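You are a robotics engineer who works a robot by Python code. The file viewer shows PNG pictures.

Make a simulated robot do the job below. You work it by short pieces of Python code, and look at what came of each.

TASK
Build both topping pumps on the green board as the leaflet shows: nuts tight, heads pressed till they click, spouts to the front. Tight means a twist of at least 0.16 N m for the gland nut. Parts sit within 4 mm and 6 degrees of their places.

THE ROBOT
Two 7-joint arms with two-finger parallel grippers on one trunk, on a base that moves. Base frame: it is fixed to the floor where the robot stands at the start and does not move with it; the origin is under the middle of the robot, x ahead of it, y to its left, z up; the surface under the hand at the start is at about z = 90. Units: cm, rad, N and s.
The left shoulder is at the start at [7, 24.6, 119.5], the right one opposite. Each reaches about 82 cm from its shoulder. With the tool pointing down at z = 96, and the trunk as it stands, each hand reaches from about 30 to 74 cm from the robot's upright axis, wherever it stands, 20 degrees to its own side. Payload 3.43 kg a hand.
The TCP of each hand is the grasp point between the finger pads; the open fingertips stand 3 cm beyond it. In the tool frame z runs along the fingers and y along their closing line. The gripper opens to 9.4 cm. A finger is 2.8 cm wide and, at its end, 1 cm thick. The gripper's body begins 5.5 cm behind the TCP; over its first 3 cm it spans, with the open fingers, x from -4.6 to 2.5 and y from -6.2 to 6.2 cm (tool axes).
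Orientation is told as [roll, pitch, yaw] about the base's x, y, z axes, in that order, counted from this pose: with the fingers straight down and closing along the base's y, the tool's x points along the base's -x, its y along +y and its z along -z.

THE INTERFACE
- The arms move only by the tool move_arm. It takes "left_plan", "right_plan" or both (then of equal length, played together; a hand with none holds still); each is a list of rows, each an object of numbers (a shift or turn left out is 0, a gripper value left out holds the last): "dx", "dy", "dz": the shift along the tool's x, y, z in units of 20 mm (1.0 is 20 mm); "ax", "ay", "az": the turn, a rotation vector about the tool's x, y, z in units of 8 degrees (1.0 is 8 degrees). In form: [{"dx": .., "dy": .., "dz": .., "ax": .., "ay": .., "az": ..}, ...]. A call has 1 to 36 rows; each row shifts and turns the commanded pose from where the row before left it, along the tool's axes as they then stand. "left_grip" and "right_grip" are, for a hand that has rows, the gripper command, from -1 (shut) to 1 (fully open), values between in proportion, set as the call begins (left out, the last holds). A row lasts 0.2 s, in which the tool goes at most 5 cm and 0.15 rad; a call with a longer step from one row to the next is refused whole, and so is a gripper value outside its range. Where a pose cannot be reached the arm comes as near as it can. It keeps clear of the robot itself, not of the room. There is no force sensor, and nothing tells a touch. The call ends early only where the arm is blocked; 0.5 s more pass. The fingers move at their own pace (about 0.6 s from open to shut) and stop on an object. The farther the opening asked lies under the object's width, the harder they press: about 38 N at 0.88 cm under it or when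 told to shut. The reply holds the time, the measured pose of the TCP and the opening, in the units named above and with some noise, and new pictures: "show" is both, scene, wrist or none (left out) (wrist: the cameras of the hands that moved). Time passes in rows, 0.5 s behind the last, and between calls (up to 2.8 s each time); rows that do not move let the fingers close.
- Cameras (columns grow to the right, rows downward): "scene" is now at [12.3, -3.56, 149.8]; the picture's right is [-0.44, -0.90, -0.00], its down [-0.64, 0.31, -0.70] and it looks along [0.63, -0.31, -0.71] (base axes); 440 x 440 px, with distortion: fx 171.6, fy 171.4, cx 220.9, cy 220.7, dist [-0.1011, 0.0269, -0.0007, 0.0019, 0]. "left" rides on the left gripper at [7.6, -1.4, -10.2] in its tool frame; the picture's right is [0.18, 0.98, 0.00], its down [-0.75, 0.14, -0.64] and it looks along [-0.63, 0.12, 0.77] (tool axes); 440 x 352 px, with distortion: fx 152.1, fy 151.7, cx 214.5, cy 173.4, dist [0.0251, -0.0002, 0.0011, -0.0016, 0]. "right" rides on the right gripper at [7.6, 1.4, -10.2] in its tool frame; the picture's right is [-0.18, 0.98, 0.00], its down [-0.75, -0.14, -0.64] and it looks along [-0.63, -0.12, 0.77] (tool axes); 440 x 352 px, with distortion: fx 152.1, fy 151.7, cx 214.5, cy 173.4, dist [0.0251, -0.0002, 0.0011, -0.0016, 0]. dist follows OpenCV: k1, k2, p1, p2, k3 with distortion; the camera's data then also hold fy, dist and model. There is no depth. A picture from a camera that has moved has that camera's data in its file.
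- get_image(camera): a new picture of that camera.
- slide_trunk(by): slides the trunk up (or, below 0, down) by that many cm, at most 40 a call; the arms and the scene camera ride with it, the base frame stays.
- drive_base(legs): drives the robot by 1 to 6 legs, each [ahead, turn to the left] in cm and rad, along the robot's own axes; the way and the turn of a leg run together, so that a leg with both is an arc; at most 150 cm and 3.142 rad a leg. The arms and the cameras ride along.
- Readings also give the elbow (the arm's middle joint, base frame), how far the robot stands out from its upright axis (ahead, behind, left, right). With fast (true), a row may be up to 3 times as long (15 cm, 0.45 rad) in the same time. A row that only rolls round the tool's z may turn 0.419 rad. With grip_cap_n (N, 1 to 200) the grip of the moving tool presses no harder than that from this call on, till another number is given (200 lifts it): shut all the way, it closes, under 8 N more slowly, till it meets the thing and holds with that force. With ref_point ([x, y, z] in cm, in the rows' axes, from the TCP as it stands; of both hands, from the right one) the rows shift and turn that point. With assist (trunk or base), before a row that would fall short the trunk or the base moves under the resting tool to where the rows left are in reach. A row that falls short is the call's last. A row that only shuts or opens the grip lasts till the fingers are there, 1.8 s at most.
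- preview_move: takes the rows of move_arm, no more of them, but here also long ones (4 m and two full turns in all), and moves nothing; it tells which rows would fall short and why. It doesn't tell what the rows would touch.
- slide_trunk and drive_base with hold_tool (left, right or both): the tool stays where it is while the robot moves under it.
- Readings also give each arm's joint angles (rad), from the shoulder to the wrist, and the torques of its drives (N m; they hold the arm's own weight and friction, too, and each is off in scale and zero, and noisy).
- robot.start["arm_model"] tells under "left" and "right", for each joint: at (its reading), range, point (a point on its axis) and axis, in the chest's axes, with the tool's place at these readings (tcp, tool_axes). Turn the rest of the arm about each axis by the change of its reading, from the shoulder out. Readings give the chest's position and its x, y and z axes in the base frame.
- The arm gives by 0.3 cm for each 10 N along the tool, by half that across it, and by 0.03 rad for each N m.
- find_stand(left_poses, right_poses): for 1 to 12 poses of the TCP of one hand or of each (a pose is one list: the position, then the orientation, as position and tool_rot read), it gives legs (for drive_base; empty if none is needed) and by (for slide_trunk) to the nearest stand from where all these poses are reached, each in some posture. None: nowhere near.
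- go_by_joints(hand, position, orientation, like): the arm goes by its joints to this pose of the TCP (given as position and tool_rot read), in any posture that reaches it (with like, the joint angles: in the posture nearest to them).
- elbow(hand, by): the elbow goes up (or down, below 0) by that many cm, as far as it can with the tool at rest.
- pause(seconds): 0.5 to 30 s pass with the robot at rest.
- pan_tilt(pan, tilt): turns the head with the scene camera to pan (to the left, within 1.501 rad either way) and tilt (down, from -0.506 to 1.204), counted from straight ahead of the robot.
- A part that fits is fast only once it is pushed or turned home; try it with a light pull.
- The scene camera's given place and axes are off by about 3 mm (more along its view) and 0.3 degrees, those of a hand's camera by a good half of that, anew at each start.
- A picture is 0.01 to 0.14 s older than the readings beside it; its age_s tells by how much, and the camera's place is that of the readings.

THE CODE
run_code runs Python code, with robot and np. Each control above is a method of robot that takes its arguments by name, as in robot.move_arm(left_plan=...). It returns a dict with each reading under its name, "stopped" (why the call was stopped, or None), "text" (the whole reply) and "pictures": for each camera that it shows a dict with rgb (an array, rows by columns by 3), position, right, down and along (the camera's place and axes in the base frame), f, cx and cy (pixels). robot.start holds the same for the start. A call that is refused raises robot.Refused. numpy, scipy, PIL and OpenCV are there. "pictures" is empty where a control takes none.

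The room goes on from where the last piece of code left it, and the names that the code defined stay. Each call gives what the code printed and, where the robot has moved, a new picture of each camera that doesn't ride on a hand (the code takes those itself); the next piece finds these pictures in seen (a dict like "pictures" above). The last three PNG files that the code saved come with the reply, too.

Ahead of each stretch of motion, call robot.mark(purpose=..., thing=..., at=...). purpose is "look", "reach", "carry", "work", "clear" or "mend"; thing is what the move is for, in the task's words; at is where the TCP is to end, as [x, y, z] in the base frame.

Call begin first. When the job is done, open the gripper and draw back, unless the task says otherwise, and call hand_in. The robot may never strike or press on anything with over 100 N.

Request:
begin()

```text
The code runs in /workdir/runs/start0.
time_s: 0.0
left_position: [46.96, -2.19, 125.81]
left_tool_rot: [0.0, 0.0, -0.001]
left_gripper_width: 9.39
left_joint angles: [2.655, -0.061, 0.803, 1.241, 0.271, -1.827, 1.351]
left_joint torques: [13.74, 6.41, 2.04, -6.95, -0.08, -0.03, 0.19]
left_elbow: [22.29, 20.53, 144.05]
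right_position: [40.07, -43.09, 119.63]
right_tool_rot: [-0.001, 0.0, 0.001]
right_gripper_width: 9.4
right_joint angles: [2.96, -0.115, -0.632, 1.854, 0.627, -1.438, -0.276]
right_joint torques: [6.05, -4.91, -1.72, -7.57, -0.03, -0.1, -0.14]
right_elbow: [14.78, -22.93, 147.48]
trunk travel left (down, up): [-77.5, 6.5]
robot x, y, heading: [0.0, 0.13, -0.005]
stands out: [52.2, 27.2, 31.0, 49.3]
chest position: [0.09, -0.06, 119.47]
chest axes: [[1.0, 0.0, -0.0001], [0.0, 1.0, 0.0001], [0.0001, -0.0001, 1.0]]
head pan, tilt: [-0.452, 0.792]
at 0 s; pictures: scene
```

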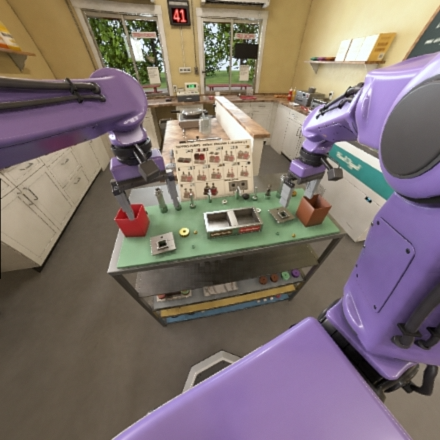

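```python
from PIL import Image
import cv2, json
print(robot.start.keys())
print(robot.start['text'] if 'text' in robot.start else '')
print(robot.start['arm_model'])
P={}
for c in ['scene','left','right']:
    r=robot.get_image(camera=c)
    p=r['pictures'][c]; P[c]=p
    print({k:v for k,v in p.items() if k!='rgb'})
    Image.fromarray(p['rgb']).resize((p['rgb'].shape[1]*3,p['rgb'].shape[0]*3),Image.LANCZOS).save(f'{c}0.png')
```

```text
dict_keys(['stopped', 'text', 'time_s', 'left_position', 'left_tool_rot', 'left_gripper_width', 'left_joint angles', 'left_joint torques', 'left_elbow', 'right_position', 'right_tool_rot', 'right_gripper_width', 'right_joint angles', 'right_joint torques', 'right_elbow', 'trunk travel left (down, up)', 'robot x, y, heading', 'stands out', 'chest position', 'chest axes', 'head pan, tilt', 'pictures', 'arm_model'])
time_s: 0.0
left_position: [46.96, -2.19, 125.81]
left_tool_rot: [0.0, 0.0, -0.001]
left_gripper_width: 9.39
left_joint angles: [2.655, -0.061, 0.803, 1.241, 0.271, -1.827, 1.351]
left_joint torques: [13.74, 6.41, 2.04, -6.95, -0.08, -0.03, 0.19]
left_elbow: [22.29, 20.53, 144.05]
right_position: [40.07, -43.09, 119.63]
right_tool_rot: [-0.001, 0.0, 0.001]
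right_gripper_width: 9.4
right_joint angles: [2.96, -0.115, -0.632, 1.854, 0.627, -1.438, -0.276]
right_joint torques: [6.05, -4.91, -1.72, -7.57, -0.03, -0.1, -0.14]
right_elbow: [14.78, -22.93, 147.48]
trunk travel left (down, up): [-77.5, 6.5]
robot x, y, heading: [0.0, 0.13, -0.005]
stands out: [52.2, 27.2, 31.0, 49.3]
chest position: [0.09, -0.06, 119.47]
chest axes: [[1.0, 0.0, -0.0001], [0.0, 1.0, 0.0001], [0.0001, -0.0001, 1.0]]
head pan, tilt: [-0.452, 0.792]
{'left': {'at': [2.65412, -0.06091, 0.80198, 1.24058, 0.27105, -1.82788, 1.35071], 'range': [[-1.15192, 2.96706], [-0.40143, 2.56563], [-2.56563, 2.56563], [0.03491, 2.51327], [-2.86234, 2.86234], [-2.86234, 2.86234], [-3.00197, 3.00197]], 'point': [[6.99, 17.72, 0.01], [6.99, 24.64, 0.0], [11.05, 24.12, 7.67], [22.28, 20.75, 24.46], [30.65, 13.8, 26.66], [46.88, -2.09, 25.33], [46.88, -2.09, 19.83]], 'axis': [[0.0, -1.0, 0.0001], [-0.8836, 0.0001, 0.4683], [-0.4674, 0.0608, -0.8819], [0.6549, 0.6939, -0.2993], [-0.7133, 0.6984, 0.0585], [-0.8453, -0.189, 0.4997], [-0.0007, 0.0006, 1.0]], 'slides': [False, False, False, False, False, False, False], 'tcp': [46.89, -2.1, 6.33], 'tool_axes': [[-1.0, -0.0004, -0.0007], [-0.0004, 1.0, -0.0006], [0.0007, -0.0006, -1.0]]}, 'right': {'at': [2.96008, -0.11554, -0.63181, 1.85424, 0.6257, -1.43815, -0.27611], 'range': [[-1.15192, 2.96706], [-0.40143, 2.56563], [-2.56563, 2.56563], [0.03491, 2.51327], [-2.86234, 2.86234], [-2.86234, 2.86234], [-3.00197, 3.00197]], 'point': [[6.99, -17.69, 0.01], [6.99, -24.61, 0.01], [8.54, -23.61, 8.5], [14.56, -23.01, 28.07], [23.49, -29.55, 27.05], [39.95, -43.09, 19.12], [39.95, -43.09, 13.62]], 'axis': [[0.0, -1.0, 0.0001], [0.9836, 0.0, -0.1804], [0.1792, 0.1154, 0.977], [0.5642, 0.8015, -0.1981], [0.7237, -0.5956, -0.3486], [-0.2355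, -0.8334, -0.4999], [0.0006, -0.0004, -1.0]], 'slides': [False, False, False, False, False, False, False], 'tcp': [39.96, -43.1, 0.12], 'tool_axes': [[-1.0, -0.0003, -0.0006], [-0.0003, 1.0, -0.0004], [0.0006, -0.0004, -1.0]]}}
{'position': array([ 12.3 ,  -3.56, 149.8 ]), 'right': array([-4.373e-01, -8.993e-01, -1.000e-04]), 'down': array([-0.6405,  0.3115, -0.702 ]), 'along': array([ 0.6313, -0.3069, -0.7122]), 'f': 171.6, 'cx': 220.9, 'cy': 220.7, 'fy': 171.4, 'dist': array([-0.1011,  0.0269, -0.0007,  0.0019,  0.    ]), 'model': 'radial', 'age_s': 0.09}
{'position': array([ 39.26,  -3.73, 136.02]), 'right': array([-1.840e-01,  9.829e-01,  6.000e-04]), 'down': array([0.754 , 0.1407, 0.6417]), 'along': array([ 0.6306,  0.1185, -0.767 ]), 'f': 152.1, 'cx': 214.5, 'cy': 173.4, 'fy': 151.7, 'dist': array([ 0.0251, -0.0002,  0.0011, -0.0016,  0.    ]), 'model': 'radial', 'age_s': 0.087}
{'position': array([ 32.21, -41.64, 129.79]), 'right': array([ 1.843e-01,  9.829e-01, -1.000e-04]), 'down': array([ 0.7527, -0.1411,  0.643 ]), 'along': array([ 0.632 , -0.1187, -0.7659]), 'f': 152.1, 'cx': 214.5, 'cy': 173.4, 'fy': 151.7, 'dist': array([ 0.0251, -0.0002,  0.0011, -0.0016,  0.    ]), 'model': 'radial', 'age_s': 0.094}
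at 0 s; pictures: scene0.png, left0.png, right0.png
```

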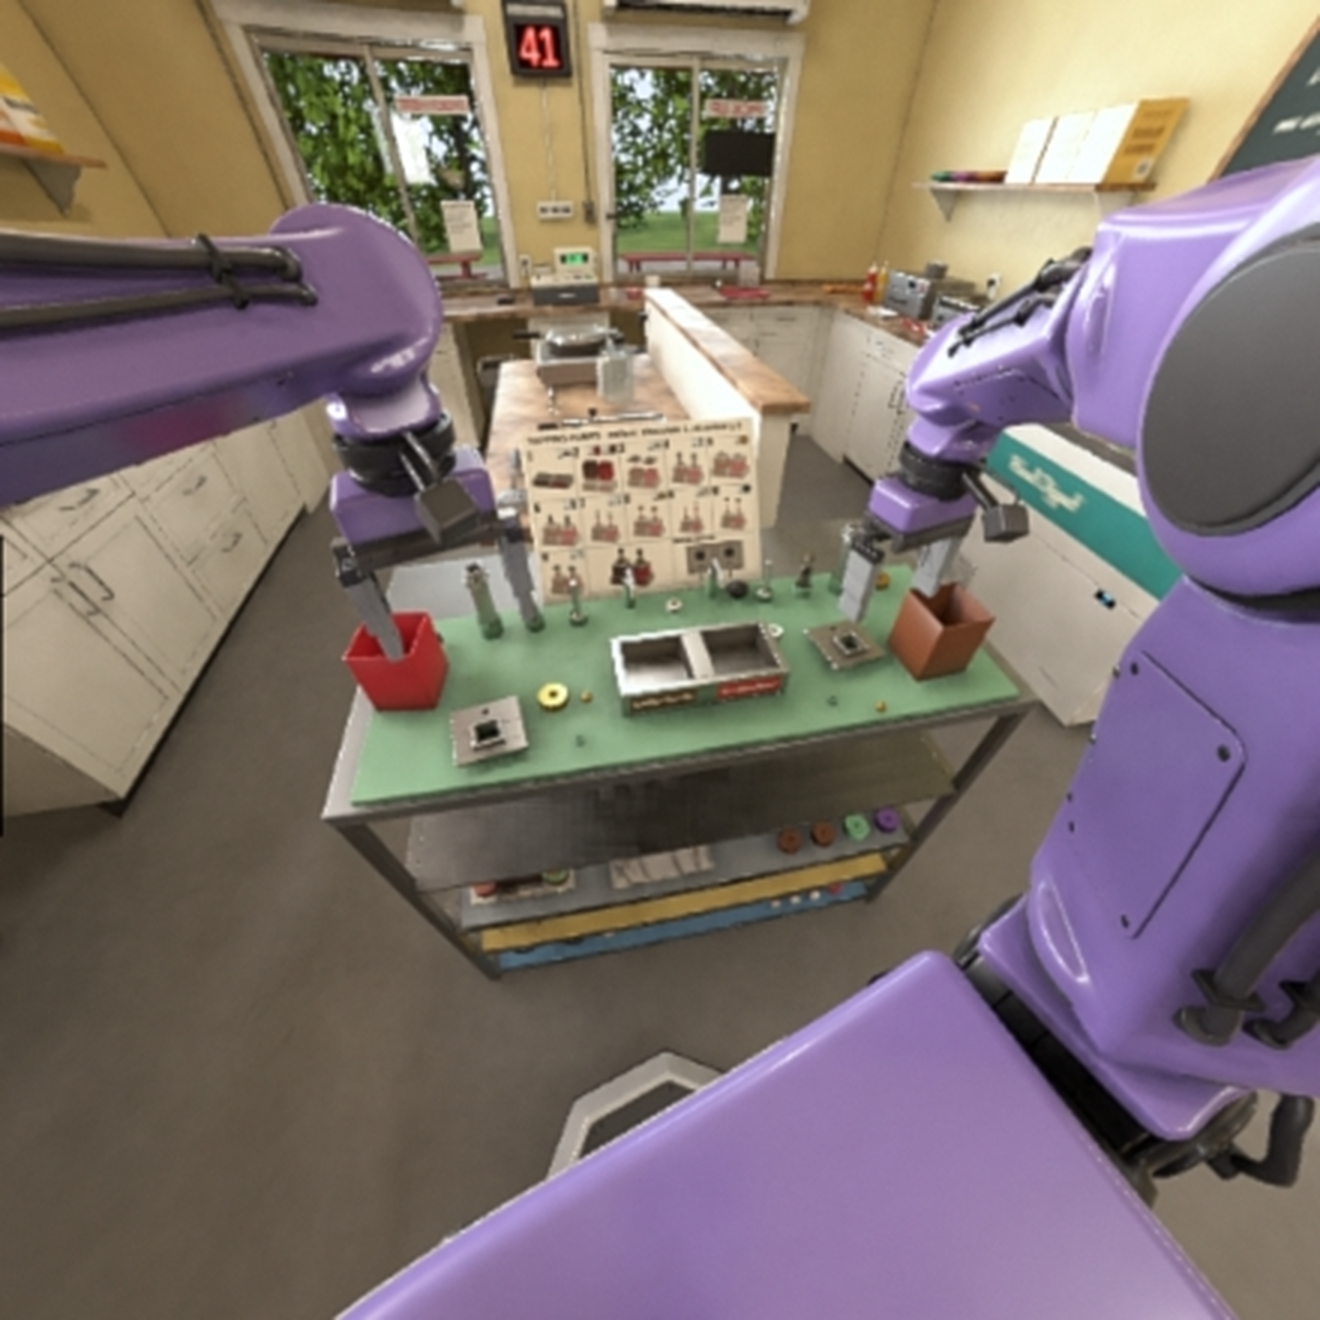

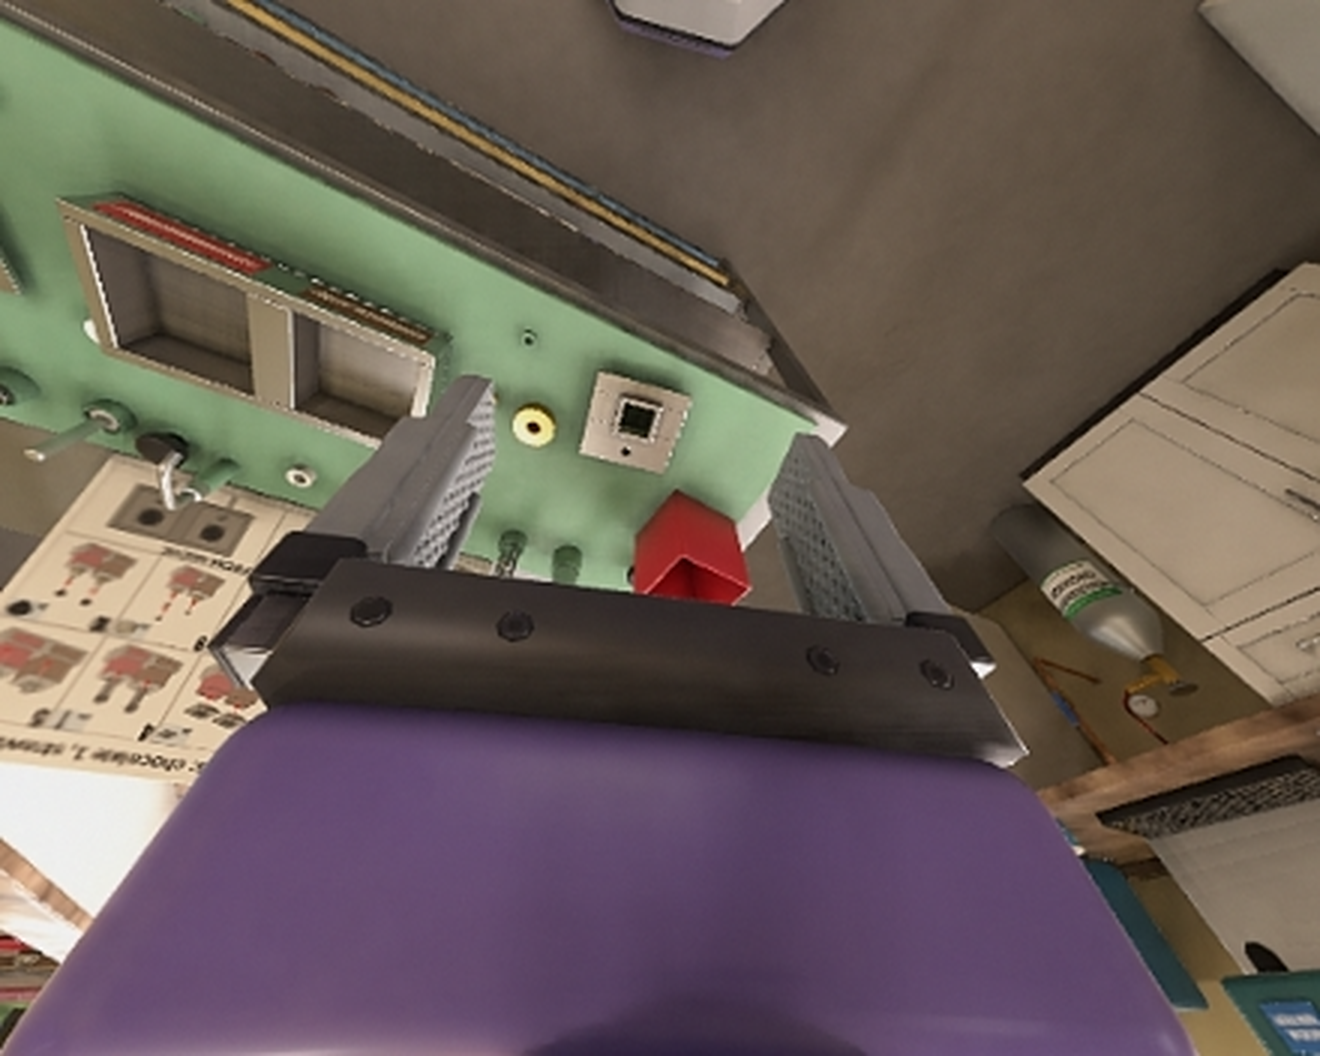

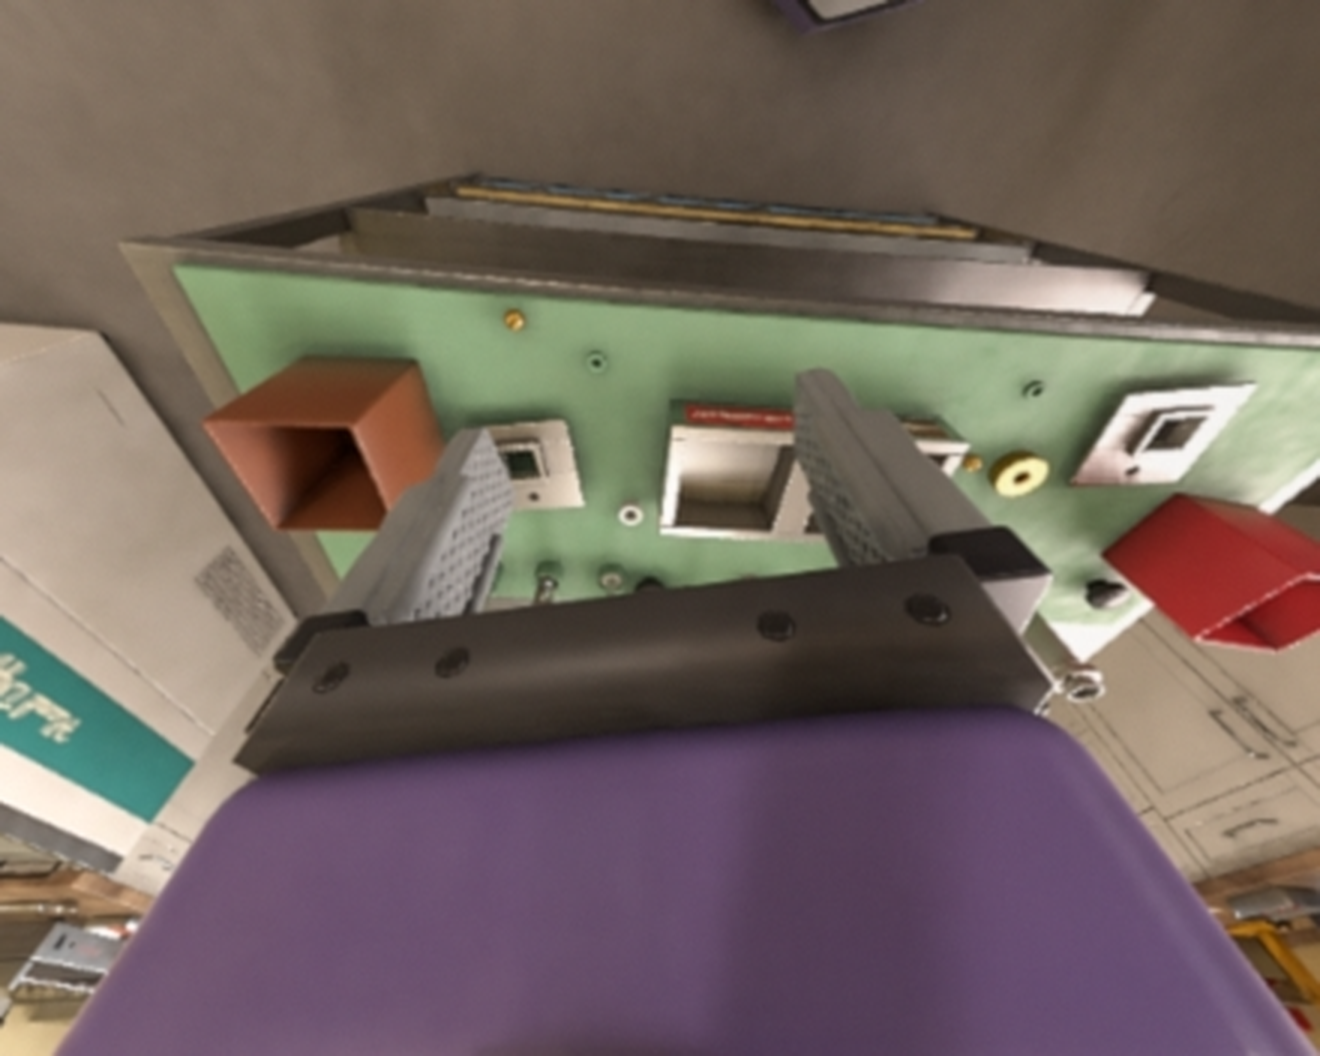

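```python
src = r'''
import numpy as np, cv2
from PIL import Image, ImageDraw
from scipy.spatial.transform import Rotation as Rot
def Kof(p): return np.array([[p['f'],0,p['cx']],[0,p.get('fy',p['f']),p['cy']],[0,0,1.]])
def Rof(p):
    R=np.array([p['right'],p['down'],p['along']],float)
    u,s,vt=np.linalg.svd(R); return u@vt
def proj(p,X):
    X=np.atleast_2d(np.array(X,float))
    c=(X-np.array(p['position']))@Rof(p).T
    x=c[:,0]/c[:,2]; y=c[:,1]/c[:,2]
    k1,k2,p1,p2,k3=p['dist']; r2=x*x+y*y
    f=1+k1*r2+k2*r2*r2+k3*r2**3
    xd=x*f+2*p1*x*y+p2*(r2+2*x*x); yd=y*f+p1*(r2+2*y*y)+2*p2*x*y
    o=np.stack([p['f']*xd+p['cx'],p['fy']*yd+p['cy']],1)
    o[c[:,2]<=0.01]=-1e4
    return o
def ray(p,uv):
    uv=np.array(uv,float).reshape(-1,1,2)
    n=cv2.undistortPointsIter(uv,Kof(p),np.array(p['dist'],float),None,None,(3,100,1e-10)).reshape(-1,2)
    d=np.c_[n,np.ones(len(n))]@Rof(p)
    return d/np.linalg.norm(d,axis=1,keepdims=True)
def onz(p,uv,z):
    d=ray(p,uv); o=np.array(p['position'])
    return o+d*((z-o[2])/d[:,2])[:,None]
def tri(obs):
    A=np.zeros((3,3));b=np.zeros(3)
    for p,uv in obs:
        d=ray(p,uv)[0]; M=np.eye(3)-np.outer(d,d); A+=M; b+=M@np.array(p['position'])
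    X=np.linalg.solve(A,b)
    return X,[np.round(proj(p,X)[0]-np.array(uv),2) for p,uv in obs]
def crop(p,u0,v0,u1,v1,s=8,name=None,grid=10,rot=False):
    rgb=p['rgb'] if isinstance(p,dict) else p
    rgb=np.clip(rgb,0,255).astype(np.uint8)
    im=Image.fromarray(rgb).crop((u0,v0,u1,v1)).resize(((u1-u0)*s,(v1-v0)*s),Image.BICUBIC)
    if grid:
        d=ImageDraw.Draw(im)
        for u in range(-(-u0//grid)*grid,u1,grid):
            x=(u-u0+.5)*s; d.line([x,0,x,8],fill=(255,255,0)); d.text((x+2,8),str(u),fill=(255,255,0))
            for v in range(-(-v0//grid)*grid,v1,grid):
                y=(v-v0+.5)*s; d.line([x-1,y,x+1,y],fill=(0,255,255))
        for v in range(-(-v0//grid)*grid,v1,grid):
            y=(v-v0+.5)*s; d.line([0,y,8,y],fill=(255,255,0)); d.text((10,y-4),str(v),fill=(255,255,0))
    if rot: im=im.rotate(180)
    if name: im.save(name)
    return im
def plane(p,O,ex,ey,w,h,s,name=None):
    # image with columns along ex, rows along ey, s px per cm
    a,b=np.meshgrid((np.arange(int(w*s))+.5)/s,(np.arange(int(h*s))+.5)/s)
    X=np.array(O,float)+a[...,None]*np.array(ex,float)+b[...,None]*np.array(ey,float)
    uv=proj(p,X.reshape(-1,3)).reshape(a.shape+(2,)).astype(np.float32)
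    im=cv2.remap(np.clip(p['rgb'],0,255).astype(np.uint8),uv[...,0],uv[...,1],cv2.INTER_CUBIC)
    im=Image.fromarray(im)
    if name: im.save(name)
    return im
def top(p,x0,x1,y0,y1,z,s,name=None,grid=5):
    # x up, y left
    im=plane(p,[x1,y1,z],[0,-1,0],[-1,0,0],y1-y0,x1-x0,s)
    d=ImageDraw.Draw(im)
    if grid:
        for x in np.arange(np.ceil(x0/grid)*grid,x1,grid):
            d.text((2,(x1-x)*s-5),'%g'%x,fill=(255,255,0))
            for y in np.arange(np.ceil(y0/grid)*grid,y1,grid):
                a,b=(y1-y)*s,(x1-x)*s; d.line([a-2,b,a+2,b],fill=(255,0,255)); d.line([a,b-2,a,b+2],fill=(255,0,255))
        for y in np.arange(np.ceil(y0/grid)*grid,y1,grid):
            d.text(((y1-y)*s-8,2),'%g'%y,fill=(255,255,0))
    if name: im.save(name)
    return im
def avgimg(cam,n=6):
    ps=[robot.get_image(camera=cam)['pictures'][cam] for i in range(n)]
    p=dict(ps[-1]); p['rgb']=np.mean([q['rgb'].astype(float) for q in ps],0).round().astype(np.uint8)
    for k in ['position','right','down','along']: p[k]=np.mean([q[k] for q in ps],0)
    return p
'''
open('lib.py','w').write(src); exec(src)
S0=avgimg('scene',10); L0=avgimg('left',6); R0=avgimg('right',6)
crop(S0,105,130,345,280,6,'a.png')
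top(S0,15,85,-85,30,90,12,'b.png')
crop(S0,168,135,260,205,14,'c.png',grid=0)
```

```text
at 0 s; pictures: a.png, b.png, c.png
```

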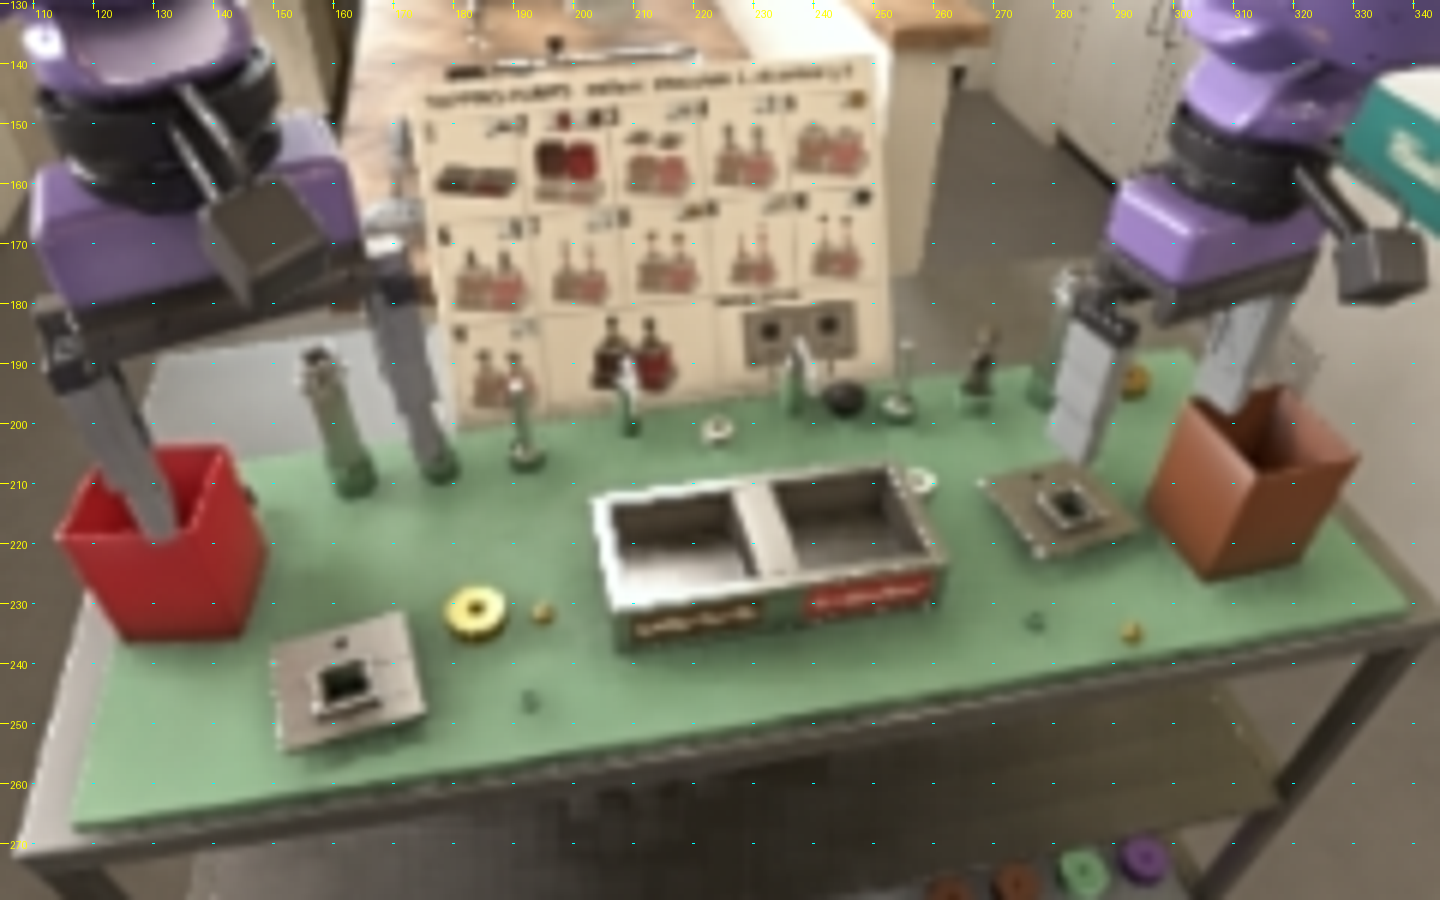

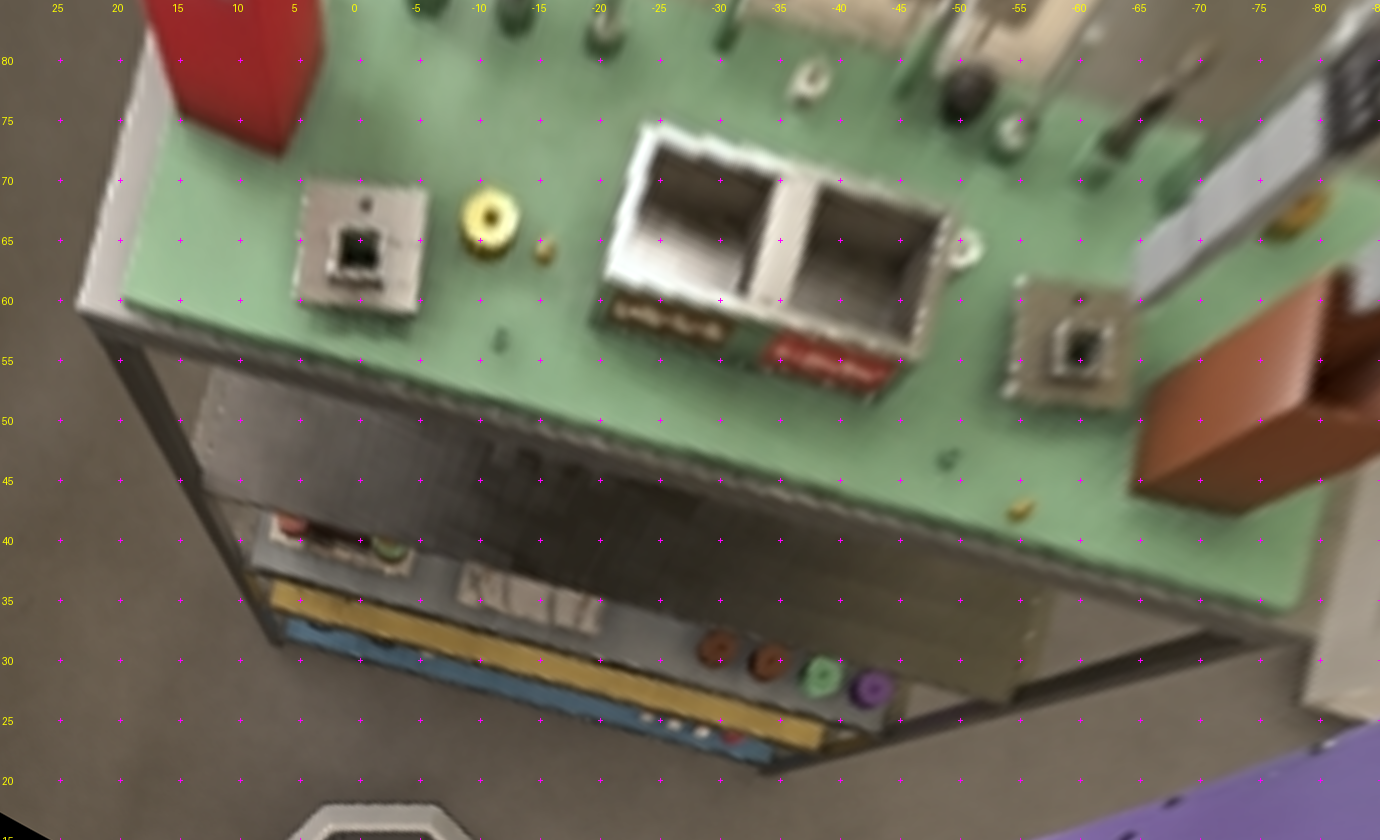

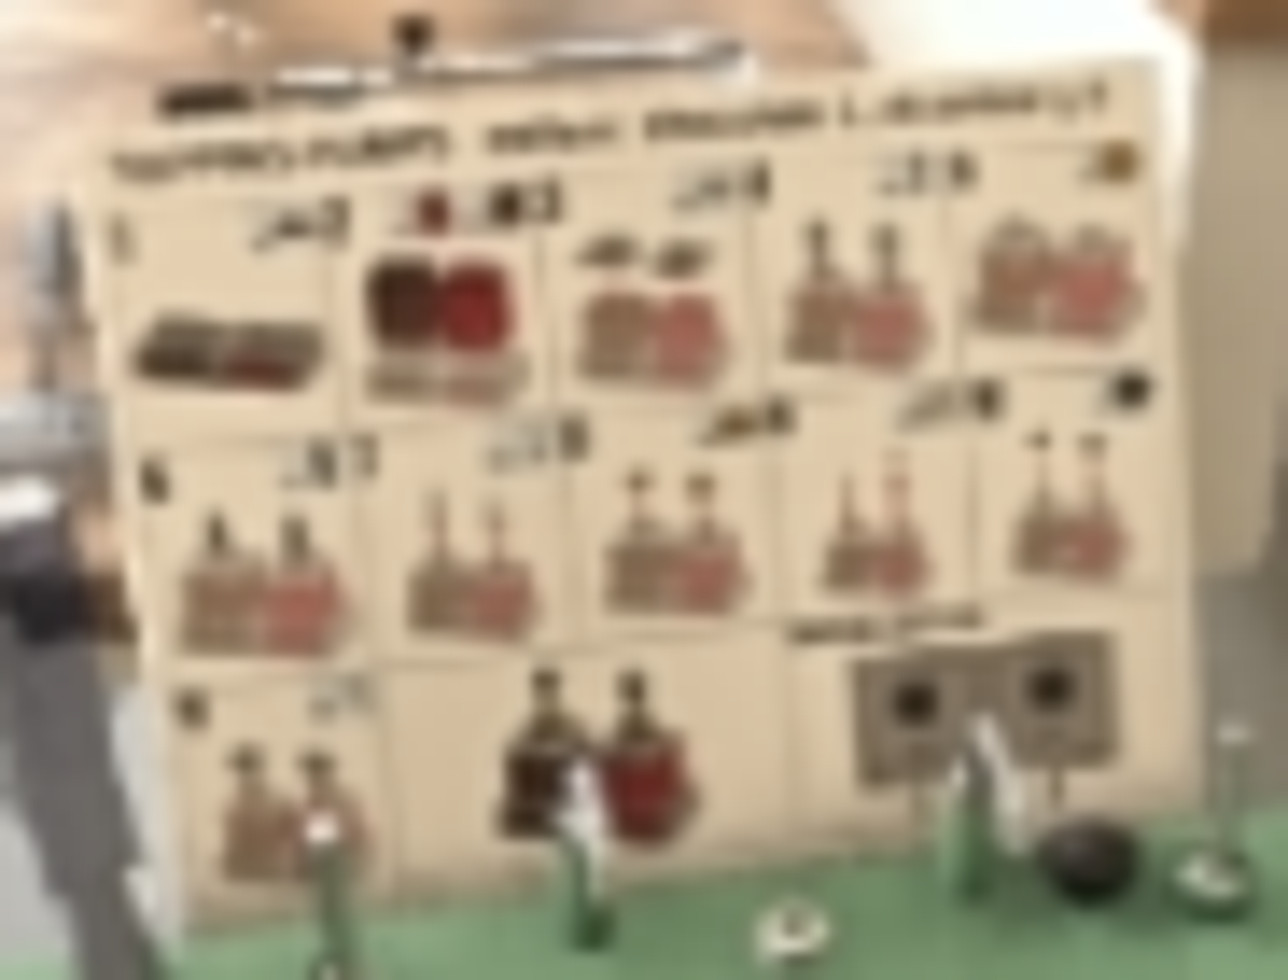

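```python
crop(L0,0,40,300,260,5,'a.png',grid=10)
crop(R0,30,70,440,250,4,'b.png',grid=10)
print(tri([(S0,(183.7,230.7)),(L0,(533/3-.33,427/3-.33)),(R0,(1020/3-.33,477/3-.33))]))
print(tri([(S0,(193,246.3)),(L0,(528/3-.33,338/3-.33)),(R0,(1034/3-.33,389/3-.33))]))
print(tri([(S0,(116.5,267)),(L0,(815/3-.33,421/3-.33))]))
print(tri([(S0,(339,230.3)),(R0,(174/3-.33,265/3-.33))]))
print(tri([(S0,(293,234.8)),(R0,(514/3-.33,320/3-.33))]))
print(tri([(S0,(251.5,194.5)),(L0,(112/3-.33,455/3-.33))]))
```

```text
(array([ 64.0173666 , -10.69812636,  93.01877134]), [array([0.53, 0.21]), array([ 0.64, -0.14]), array([0.14, 0.81])])
(array([ 55.28776271, -11.66886171,  91.7964985 ]), [array([ 0.25, -0.  ]), array([ 0.51, -0.54]), array([-0.14,  0.83])])
(array([58.95285028, 18.98981174, 91.2462824 ]), [array([0.81, 0.13]), array([0.75, 0.55])])
(array([ 33.70225446, -75.97228989,  91.75540082]), [array([ 0.88, -0.13]), array([2.53, 0.74])])
(array([ 41.48011   , -53.69336063,  91.7656585 ]), [array([0.55, 0.3 ]), array([0.82, 0.96])])
(array([ 74.75736924, -52.97738973,  93.01613627]), [array([ 0.2 , -1.69]), array([ 2.6 , -2.31])])
at 0 s; pictures: a.png, b.png
```

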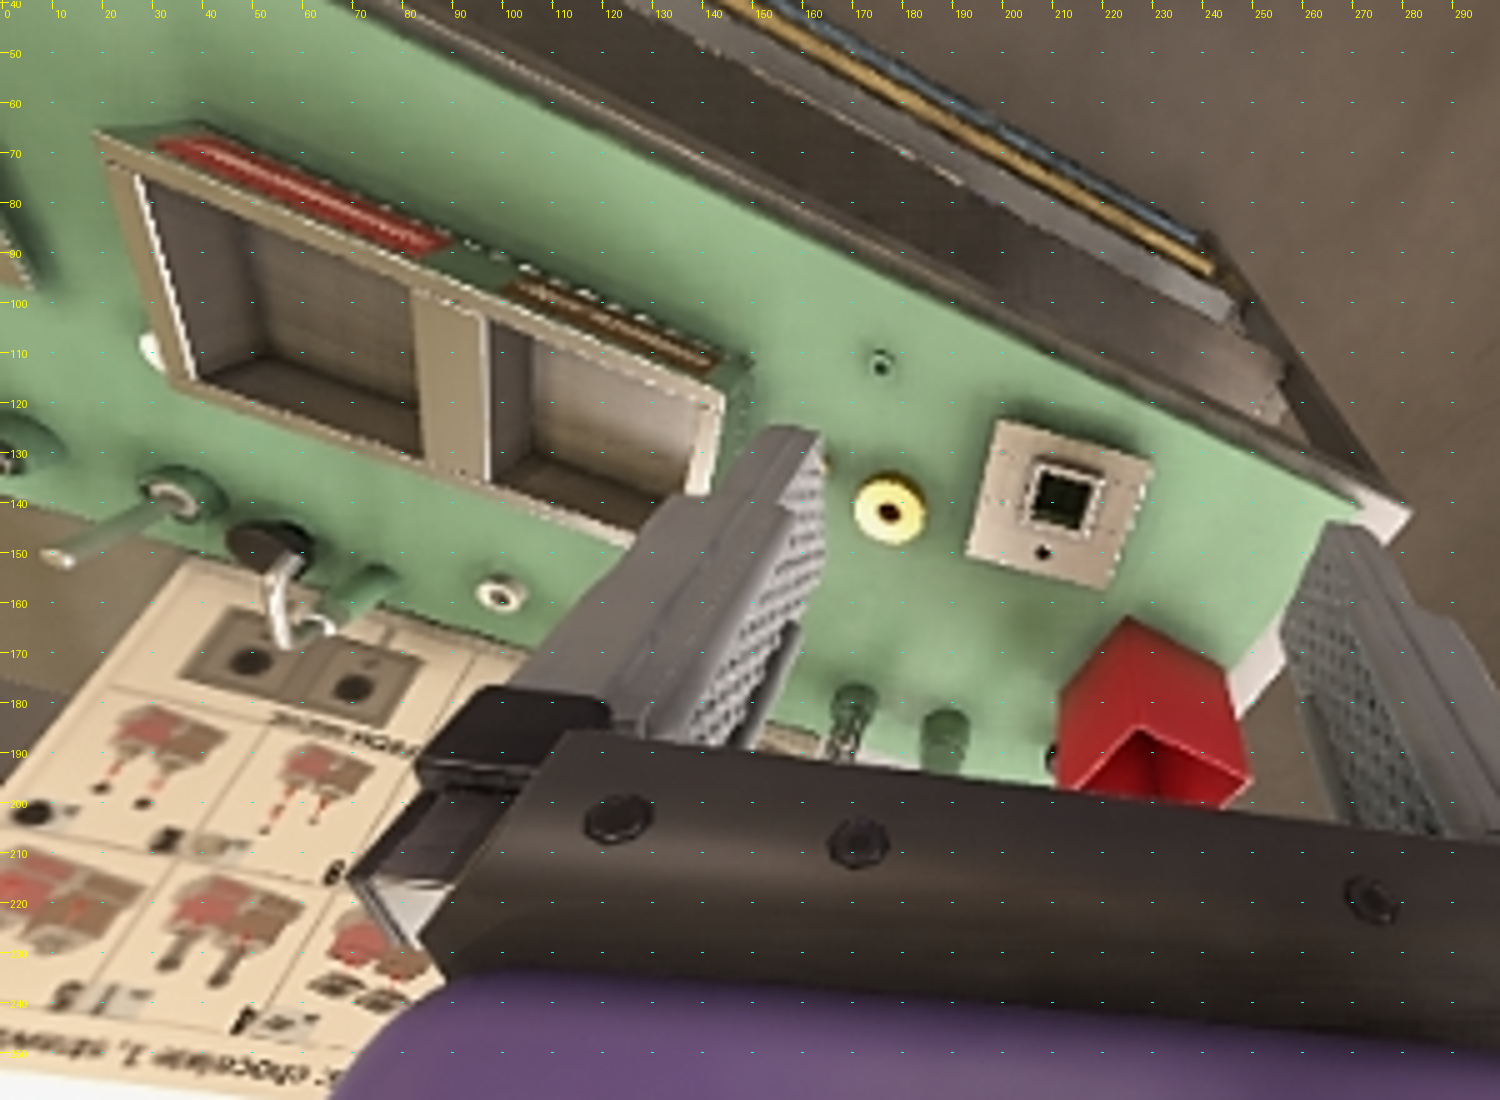

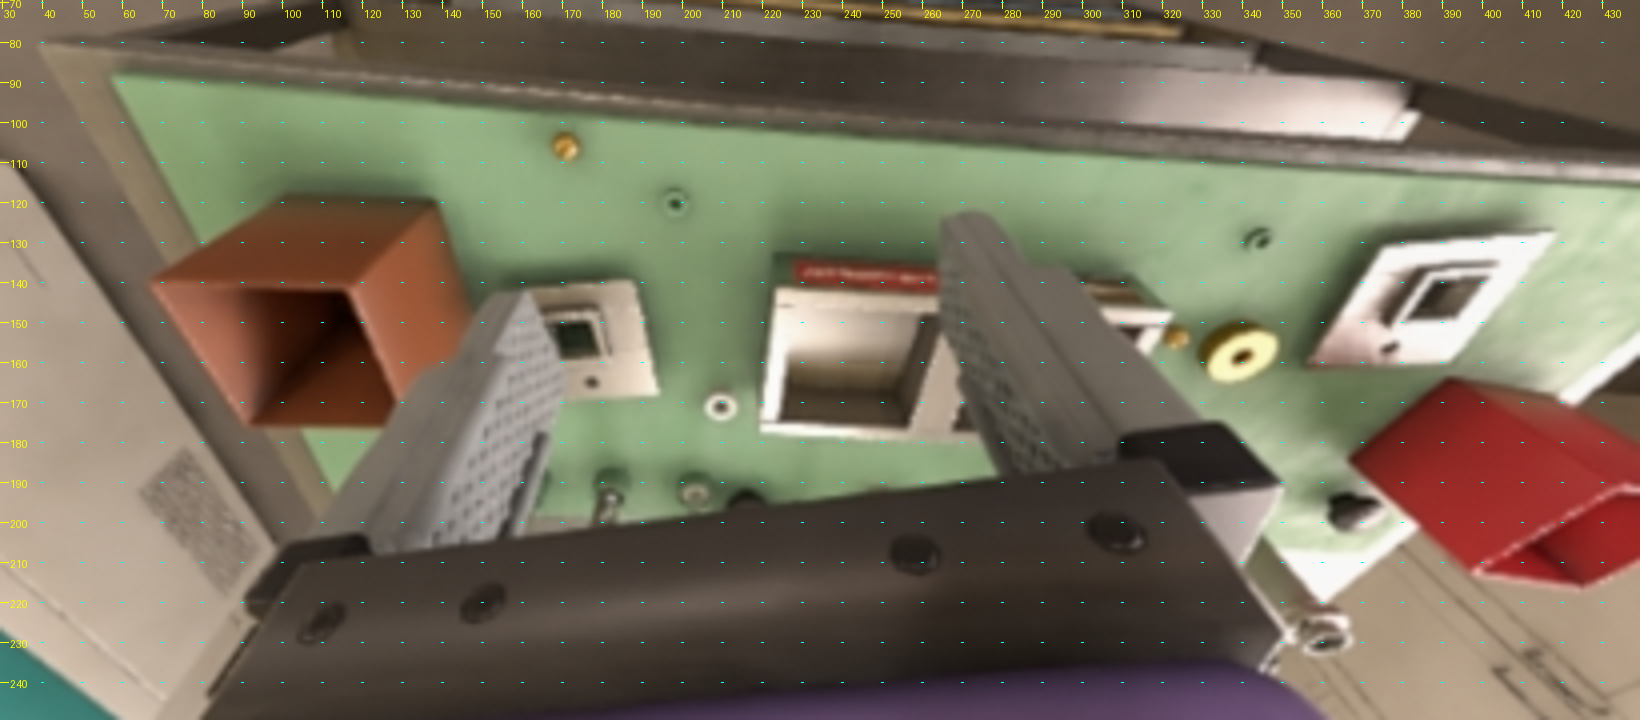

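```python
print(tri([(S0,(222,351)),(L0,(733/3,47/3))]))
print(tri([(S0,(191,368)),(L0,(733/3,47/3))]))
for z in [10,20,30]:
    print(z,onz(S0,[(222,351),(191,368)],z), onz(L0,[(733/3,47/3),(615/3,15/3)],z))
th=np.radians(-14.8); U=np.array([np.cos(th),np.sin(th),0]); V=np.array([-np.sin(th),np.cos(th),0]); O=np.array([46.4,-28.7,0])
def B2W(u,v,z): return O+u*U+v*V+np.array([0,0,z])
def W2B(X): X=np.array(X)-O; return np.array([X@U,X@V,X[...,2]]).T
def topB(p,u0,u1,v0,v1,z,s,name=None,grid=5):
    im=plane(p,B2W(u1,v1,z),-V,-U,v1-v0,u1-u0,s)
    d=ImageDraw.Draw(im)
    for x in np.arange(np.ceil(u0/grid)*grid,u1,grid):
        d.text((2,(u1-x)*s-5),'%g'%x,fill=(255,255,0))
        for y in np.arange(np.ceil(v0/grid)*grid,v1,grid):
            a,b=(v1-y)*s,(u1-x)*s; d.line([a-2,b,a+2,b],fill=(255,0,255)); d.line([a,b-2,a,b+2],fill=(255,0,255))
    for y in np.arange(np.ceil(v0/grid)*grid,v1,grid):
        d.text(((v1-y)*s-8,2),'%g'%y,fill=(255,255,0))
    if name: im.save(name)
    return im
topB(S0,-5,45,-55,55,91.2,14,'a.png')
print(W2B(onz(S0,[(181,201),(253.5,192)],91.2)))
```

```text
(array([25.19558736, -1.40697367, 61.03658018]), [array([-18.29,  -4.77]), array([-14.69, -29.02])])
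(array([24.4376805 , 11.10309058, 13.33658061]), [array([ 0.81, -0.4 ]), array([0.92, 0.27])])
10 [[ 24.68693575 -10.23621706  10.        ]
 [ 24.75325019  12.01116593  10.        ]] [[ 24.02868723  10.95515245  10.        ]
 [ 24.21761986 -11.64197474  10.        ]]
20 [[23.80088884 -9.75866219 20.        ]
 [23.86245977 10.89734862 20.        ]] [[ 25.23732972   9.78984913  20.        ]
 [ 25.41127009 -11.01413989  20.        ]]
30 [[22.91484194 -9.28110732 30.        ]
 [22.97166934  9.78353132 30.        ]] [[ 26.44597222   8.62454581  30.        ]
 [ 26.60492031 -10.38630504  30.        ]]
[[ 36.29810023  22.896863    91.2       ]
 [ 36.51790526 -18.52696777  91.2       ]]
at 0 s; pictures: a.png
```

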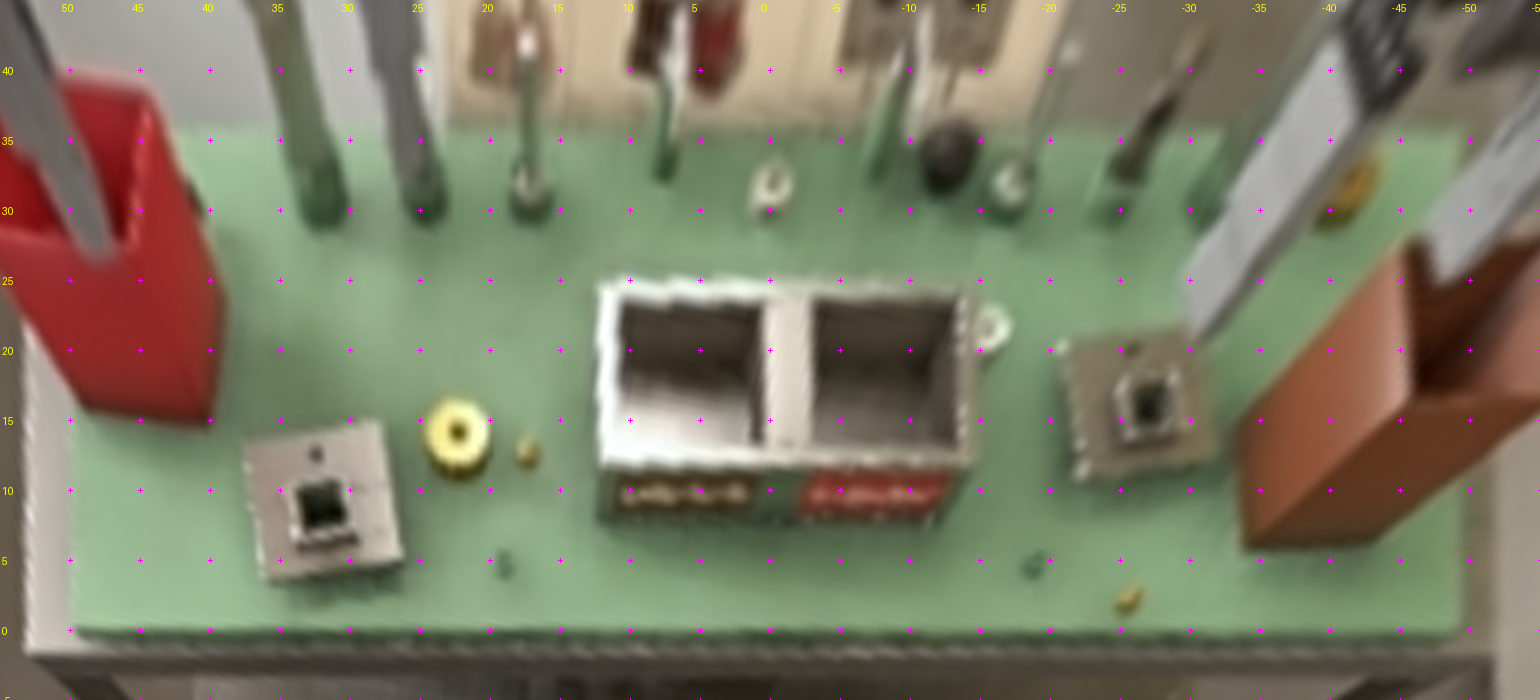

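```python
src2=r'''
AM=robot.start['arm_model']
R0T=np.diag([-1.,1.,-1.])
def rpy2R(r): return Rot.from_euler('xyz',r).as_matrix()@R0T
def R2rpy(R): return Rot.from_matrix(R@R0T).as_euler('xyz')
def fk(h,q,jac=False):
    m=AM[h]; R=np.eye(3); t=np.zeros(3); ax=[];pt=[]
    for i in range(7):
        a=np.array(m['axis'][i]); a=a/np.linalg.norm(a); p=np.array(m['point'][i])
        ax.append(R@a); pt.append(R@p+t)
        Ri=Rot.from_rotvec(a*(q[i]-m['at'][i])).as_matrix()
        t=R@(p-Ri@p)+t; R=R@Ri
    X=R@np.array(m['tcp'])+t; Rt=R@np.array(m['tool_axes']).T
    if jac:
        J=np.array([np.r_[np.cross(a,X-p),a] for a,p in zip(ax,pt)]).T
        return X,Rt,J,np.array(pt)
    return X,Rt
def ik(h,X,R,q0,it=80):
    q=np.array(q0,float); rg=np.array(AM[h]['range'])
    for k in range(it):
        x,r,J,pt=fk(h,q,True)
        e=np.r_[(X-x)/30,Rot.from_matrix(R@r.T).as_rotvec()]; J=J.copy(); J[:3]/=30
        if np.linalg.norm(e)<1e-4: break
        act=np.ones(7,bool)
        for _ in range(3):
            Ja=J*act
            dq=Ja.T@np.linalg.solve(Ja@Ja.T+1e-3*np.eye(6),e)
            bad=((q<=rg[:,0]+.021)&(dq<0))|((q>=rg[:,1]-.021)&(dq>0))
            if not bad.any(): break
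            act&=~bad
        dq*=min(1,0.3/max(1e-9,np.abs(dq).max()))
        q=np.clip(q+dq,rg[:,0]+.02,rg[:,1]-.02)
    return q,np.linalg.norm(e)
'''
open('lib2.py','w').write(src2); exec(src2)
qL=robot.start['left_joint angles']; qR=robot.start['right_joint angles']
for D in [32,36,40]:
  for ch in [119.5,126]:
    print('D',D,'chest',ch)
    for (u,v,z) in [(14,6,96),(14,6,110),(14,6,125),(14,6,135),(14,-6,125),(14,-6,135),(31,40,94),(31,32,103),(31,17,115),(31,0,94),(31,-12,94),(4,20,94)]:
        q,e=ik('left',np.array([D+u,v,z-ch]),rpy2R([0,0,0]),qL)
        print('  ',(u,v,z),np.round(q,2),round(e,3))
```

```text
D 32 chest 119.5
   (14, 6, 96) [ 2.37 -0.01  0.53  1.8  -0.34 -0.84  1.06] 0.0
   (14, 6, 110) [ 2.62  0.12  0.65  1.77 -0.12 -1.23  1.12] 0.0
   (14, 6, 125) [ 2.75  0.16  0.73  1.51  0.16 -1.74  1.25] 0.0
   (14, 6, 135) [ 2.76  0.09  0.77  1.17  0.42 -2.16  1.41] 0.0
   (14, -6, 125) [ 2.63 -0.15  0.83  1.17  0.3  -1.83  1.4 ] 0.0
   (14, -6, 135) [ 2.59 -0.25  0.85  0.73  0.61 -2.35  1.65] 0.0
   (31, 40, 94) [ 1.91  0.54  0.47  0.93 -0.34 -1.32  0.38] 0.0
   (31, 32, 103) [ 2.13  0.44  0.47  1.08 -0.26 -1.44  0.59] 0.0
   (31, 17, 115) [ 2.24  0.15  0.58  0.94 -0.   -1.74  0.9 ] 0.0
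   (31, 0, 94) [ 1.74 -0.27  0.54  0.57 -0.09 -1.46  0.97] 0.0
   (31, -12, 94) [ 1.45 -0.38  1.57  0.35 -1.14 -1.69  1.25] 0.135
   (4, 20, 94) [ 2.6   0.26  0.24  2.34 -0.73 -0.53  1.02] 0.0
D 32 chest 126
   (14, 6, 96) [ 2.23 -0.09  0.47  1.75 -0.41 -0.69  1.05] 0.0
   (14, 6, 110) [ 2.52  0.07  0.6   1.81 -0.23 -1.04  1.09] 0.0
   (14, 6, 125) [ 2.71  0.16  0.7   1.65  0.03 -1.51  1.18] 0.0
   (14, 6, 135) [ 2.76  0.14  0.75  1.41  0.24 -1.87  1.3 ] 0.0
   (14, -6, 125) [ 2.6  -0.15  0.81  1.33  0.17 -1.59  1.32] 0.0
   (14, -6, 135) [ 2.63 -0.17  0.84  1.05  0.38 -1.98  1.46] 0.0
   (31, 40, 94) [ 1.74  0.51  0.51  0.83 -0.35 -1.22  0.32] 0.0
   (31, 32, 103) [ 2.02  0.43  0.46  1.08 -0.33 -1.29  0.54] 0.0
   (31, 17, 115) [ 2.19  0.17  0.55  1.04 -0.1  -1.54  0.84] 0.0
   (31, 0, 94) [ 1.5  -0.33  0.5   0.31 -0.13 -1.47  0.92] 0.0
   (31, -12, 94) [ 1.34 -0.38  1.57  0.34 -1.27 -1.56  1.19] 0.161
   (4, 20, 94) [ 2.39  0.07  0.18  2.26 -0.83 -0.26  1.02] 0.0
D 36 chest 119.5
   (14, 6, 96) [ 2.28 -0.01  0.53  1.64 -0.3  -0.93  1.02] 0.0
   (14, 6, 110) [ 2.52  0.09  0.63  1.6  -0.11 -1.3   1.09] 0.0
   (14, 6, 125) [ 2.65  0.1   0.72  1.33  0.17 -1.8   1.22] 0.0
   (14, 6, 135) [ 2.64  0.01  0.75  0.95  0.46 -2.26  1.41] 0.0
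   (14, -6, 125) [ 2.5  -0.21  0.79  0.95  0.32 -1.93  1.39] 0.0
   (14, -6, 135) [ 2.31 -0.38  1.16  0.26  0.56 -2.84  1.99] 0.013
   (31, 40, 94) [ 1.65  0.38  0.58  0.41 -0.17 -1.56  0.32] 0.0
   (31, 32, 103) [ 1.95  0.33  0.53  0.72 -0.15 -1.6   0.55] 0.0
   (31, 17, 115) [ 2.    0.01  0.6   0.44  0.11 -2.    0.9 ] 0.0
   (31, 0, 94) [ 1.72 -0.33  0.22  0.46  0.24 -1.46  0.86] 0.079
   (31, -12, 94) [ 1.46 -0.38  1.57  0.3  -1.16 -1.63  1.17] 0.227
   (4, 20, 94) [ 2.53  0.29  0.27  2.19 -0.67 -0.62  0.97] 0.0
D 36 chest 126
   (14, 6, 96) [ 2.14 -0.07  0.47  1.58 -0.37 -0.8   1.  ] 0.0
   (14, 6, 110) [ 2.42  0.05  0.59  1.64 -0.21 -1.12  1.05] 0.0
   (14, 6, 125) [ 2.61  0.11  0.68  1.48  0.04 -1.57  1.15] 0.0
   (14, 6, 135) [ 2.65  0.08  0.73  1.22  0.25 -1.94  1.27] 0.0
   (14, -6, 125) [ 2.48 -0.19  0.77  1.14  0.18 -1.68  1.3 ] 0.0
   (14, -6, 135) [ 2.49 -0.25  0.8   0.8   0.42 -2.11  1.46] 0.0
   (31, 40, 94) [ 1.39  0.27  0.49  0.08  0.02 -1.58  0.23] 0.026
   (31, 32, 103) [ 1.83  0.33  0.53  0.71 -0.21 -1.46  0.49] 0.0
   (31, 17, 115) [ 2.    0.06  0.58  0.65 -0.02 -1.74  0.82] 0.0
   (31, 0, 94) [ 1.39 -0.36  0.25  0.05  0.15 -1.59  0.88] 0.127
   (31, -12, 94) [ 1.35 -0.38  1.57  0.28 -1.28 -1.5   1.11] 0.253
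   (4, 20, 94) [ 2.34  0.16  0.21  2.12 -0.76 -0.4   0.97] 0.0
D 40 chest 119.5
   (14, 6, 96) [ 2.19 -0.02  0.53  1.45 -0.27 -1.04  0.98] 0.0
   (14, 6, 110) [ 2.41  0.05  0.62  1.41 -0.08 -1.38  1.05] 0.0
   (14, 6, 125) [ 2.52  0.04  0.7   1.11  0.2  -1.89  1.2 ] 0.0
   (14, 6, 135) [ 2.46 -0.09  0.73  0.62  0.55 -2.45  1.46] 0.0
   (14, -6, 125) [ 2.33 -0.31  0.75  0.62  0.37 -2.12  1.41] 0.0
   (14, -6, 135) [ 2.27 -0.38  0.46  0.14  0.96 -2.63  1.66] 0.153
   (31, 40, 94) [ 1.65  0.31  0.3   0.35  0.13 -1.54  0.26] 0.12
   (31, 32, 103) [ 1.64  0.13  0.27  0.06  0.34 -1.91  0.5 ] 0.067
   (31, 17, 115) [ 1.98 -0.07  0.1   0.35  0.55 -1.94  0.76] 0.123
   (31, 0, 94) [ 1.66 -0.3   0.23  0.35  0.23 -1.52  0.87] 0.214
   (31, -12, 94) [ 1.46 -0.38  1.57  0.25 -1.19 -1.57  1.09] 0.322
   (4, 20, 94) [ 2.45  0.31  0.3   2.04 -0.61 -0.72  0.92] 0.0
D 40 chest 126
   (14, 6, 96) [ 2.05 -0.06  0.48  1.39 -0.33 -0.91  0.96] 0.0
   (14, 6, 110) [ 2.32  0.03  0.58  1.45 -0.17 -1.21  1.02] 0.0
   (14, 6, 125) [ 2.5   0.06  0.67  1.28  0.06 -1.65  1.12] 0.0
   (14, 6, 135) [ 2.52  0.01  0.71  0.99  0.29 -2.04  1.26] 0.0
   (14, -6, 125) [ 2.35 -0.25  0.74  0.89  0.21 -1.81  1.29] 0.0
   (14, -6, 135) [ 2.15 -0.38  1.3   0.25  0.1  -2.58  1.73] 0.002
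   (31, 40, 94) [ 1.55  0.33  0.37  0.39  0.03 -1.39  0.21] 0.151
   (31, 32, 103) [ 1.53  0.13  0.34  0.05  0.22 -1.77  0.44] 0.07
   (31, 17, 115) [ 1.88 -0.07  0.18  0.35  0.42 -1.83  0.72] 0.081
   (31, 0, 94) [ 1.62 -0.29  0.22  0.46  0.13 -1.31  0.8 ] 0.221
   (31, -12, 94) [ 1.36 -0.38  1.57  0.23 -1.3  -1.44  1.05] 0.348
   (4, 20, 94) [ 2.27  0.21  0.25  1.97 -0.69 -0.53  0.91] 0.0
at 0 s; pictures: none, as the robot has not moved
```

```python
print(onz(S0,[(1075/3,725/3),(1125/3,705/3),(1020/3,680/3),(497/3,978/3),(868/3,902/3)],0))
print(W2B(onz(S0,[(497/3,978/3),(868/3,902/3)],0)))
print(onz(R0,[(300/3,620/3),(130/3,880/3)],0))
top(S0,-40,120,-180,60,0,5,'a.png',grid=20)
```

```text
[[  45.33738115 -195.27944395    0.        ]
 [  41.92273327 -224.32721463    0.        ]
 [  71.3768729  -195.71313444    0.        ]
 [  59.33016963   22.07335204    0.        ]
 [  32.34801061  -78.64023076    0.        ]]
[[ -0.46864698  52.39182125   0.        ]
 [ -0.8287719  -51.87290421   0.        ]]
[[ 168.18759498 -222.61850865    0.        ]
 [ 493.7013427  -630.80573243    0.        ]]
at 0 s; pictures: a.png
```

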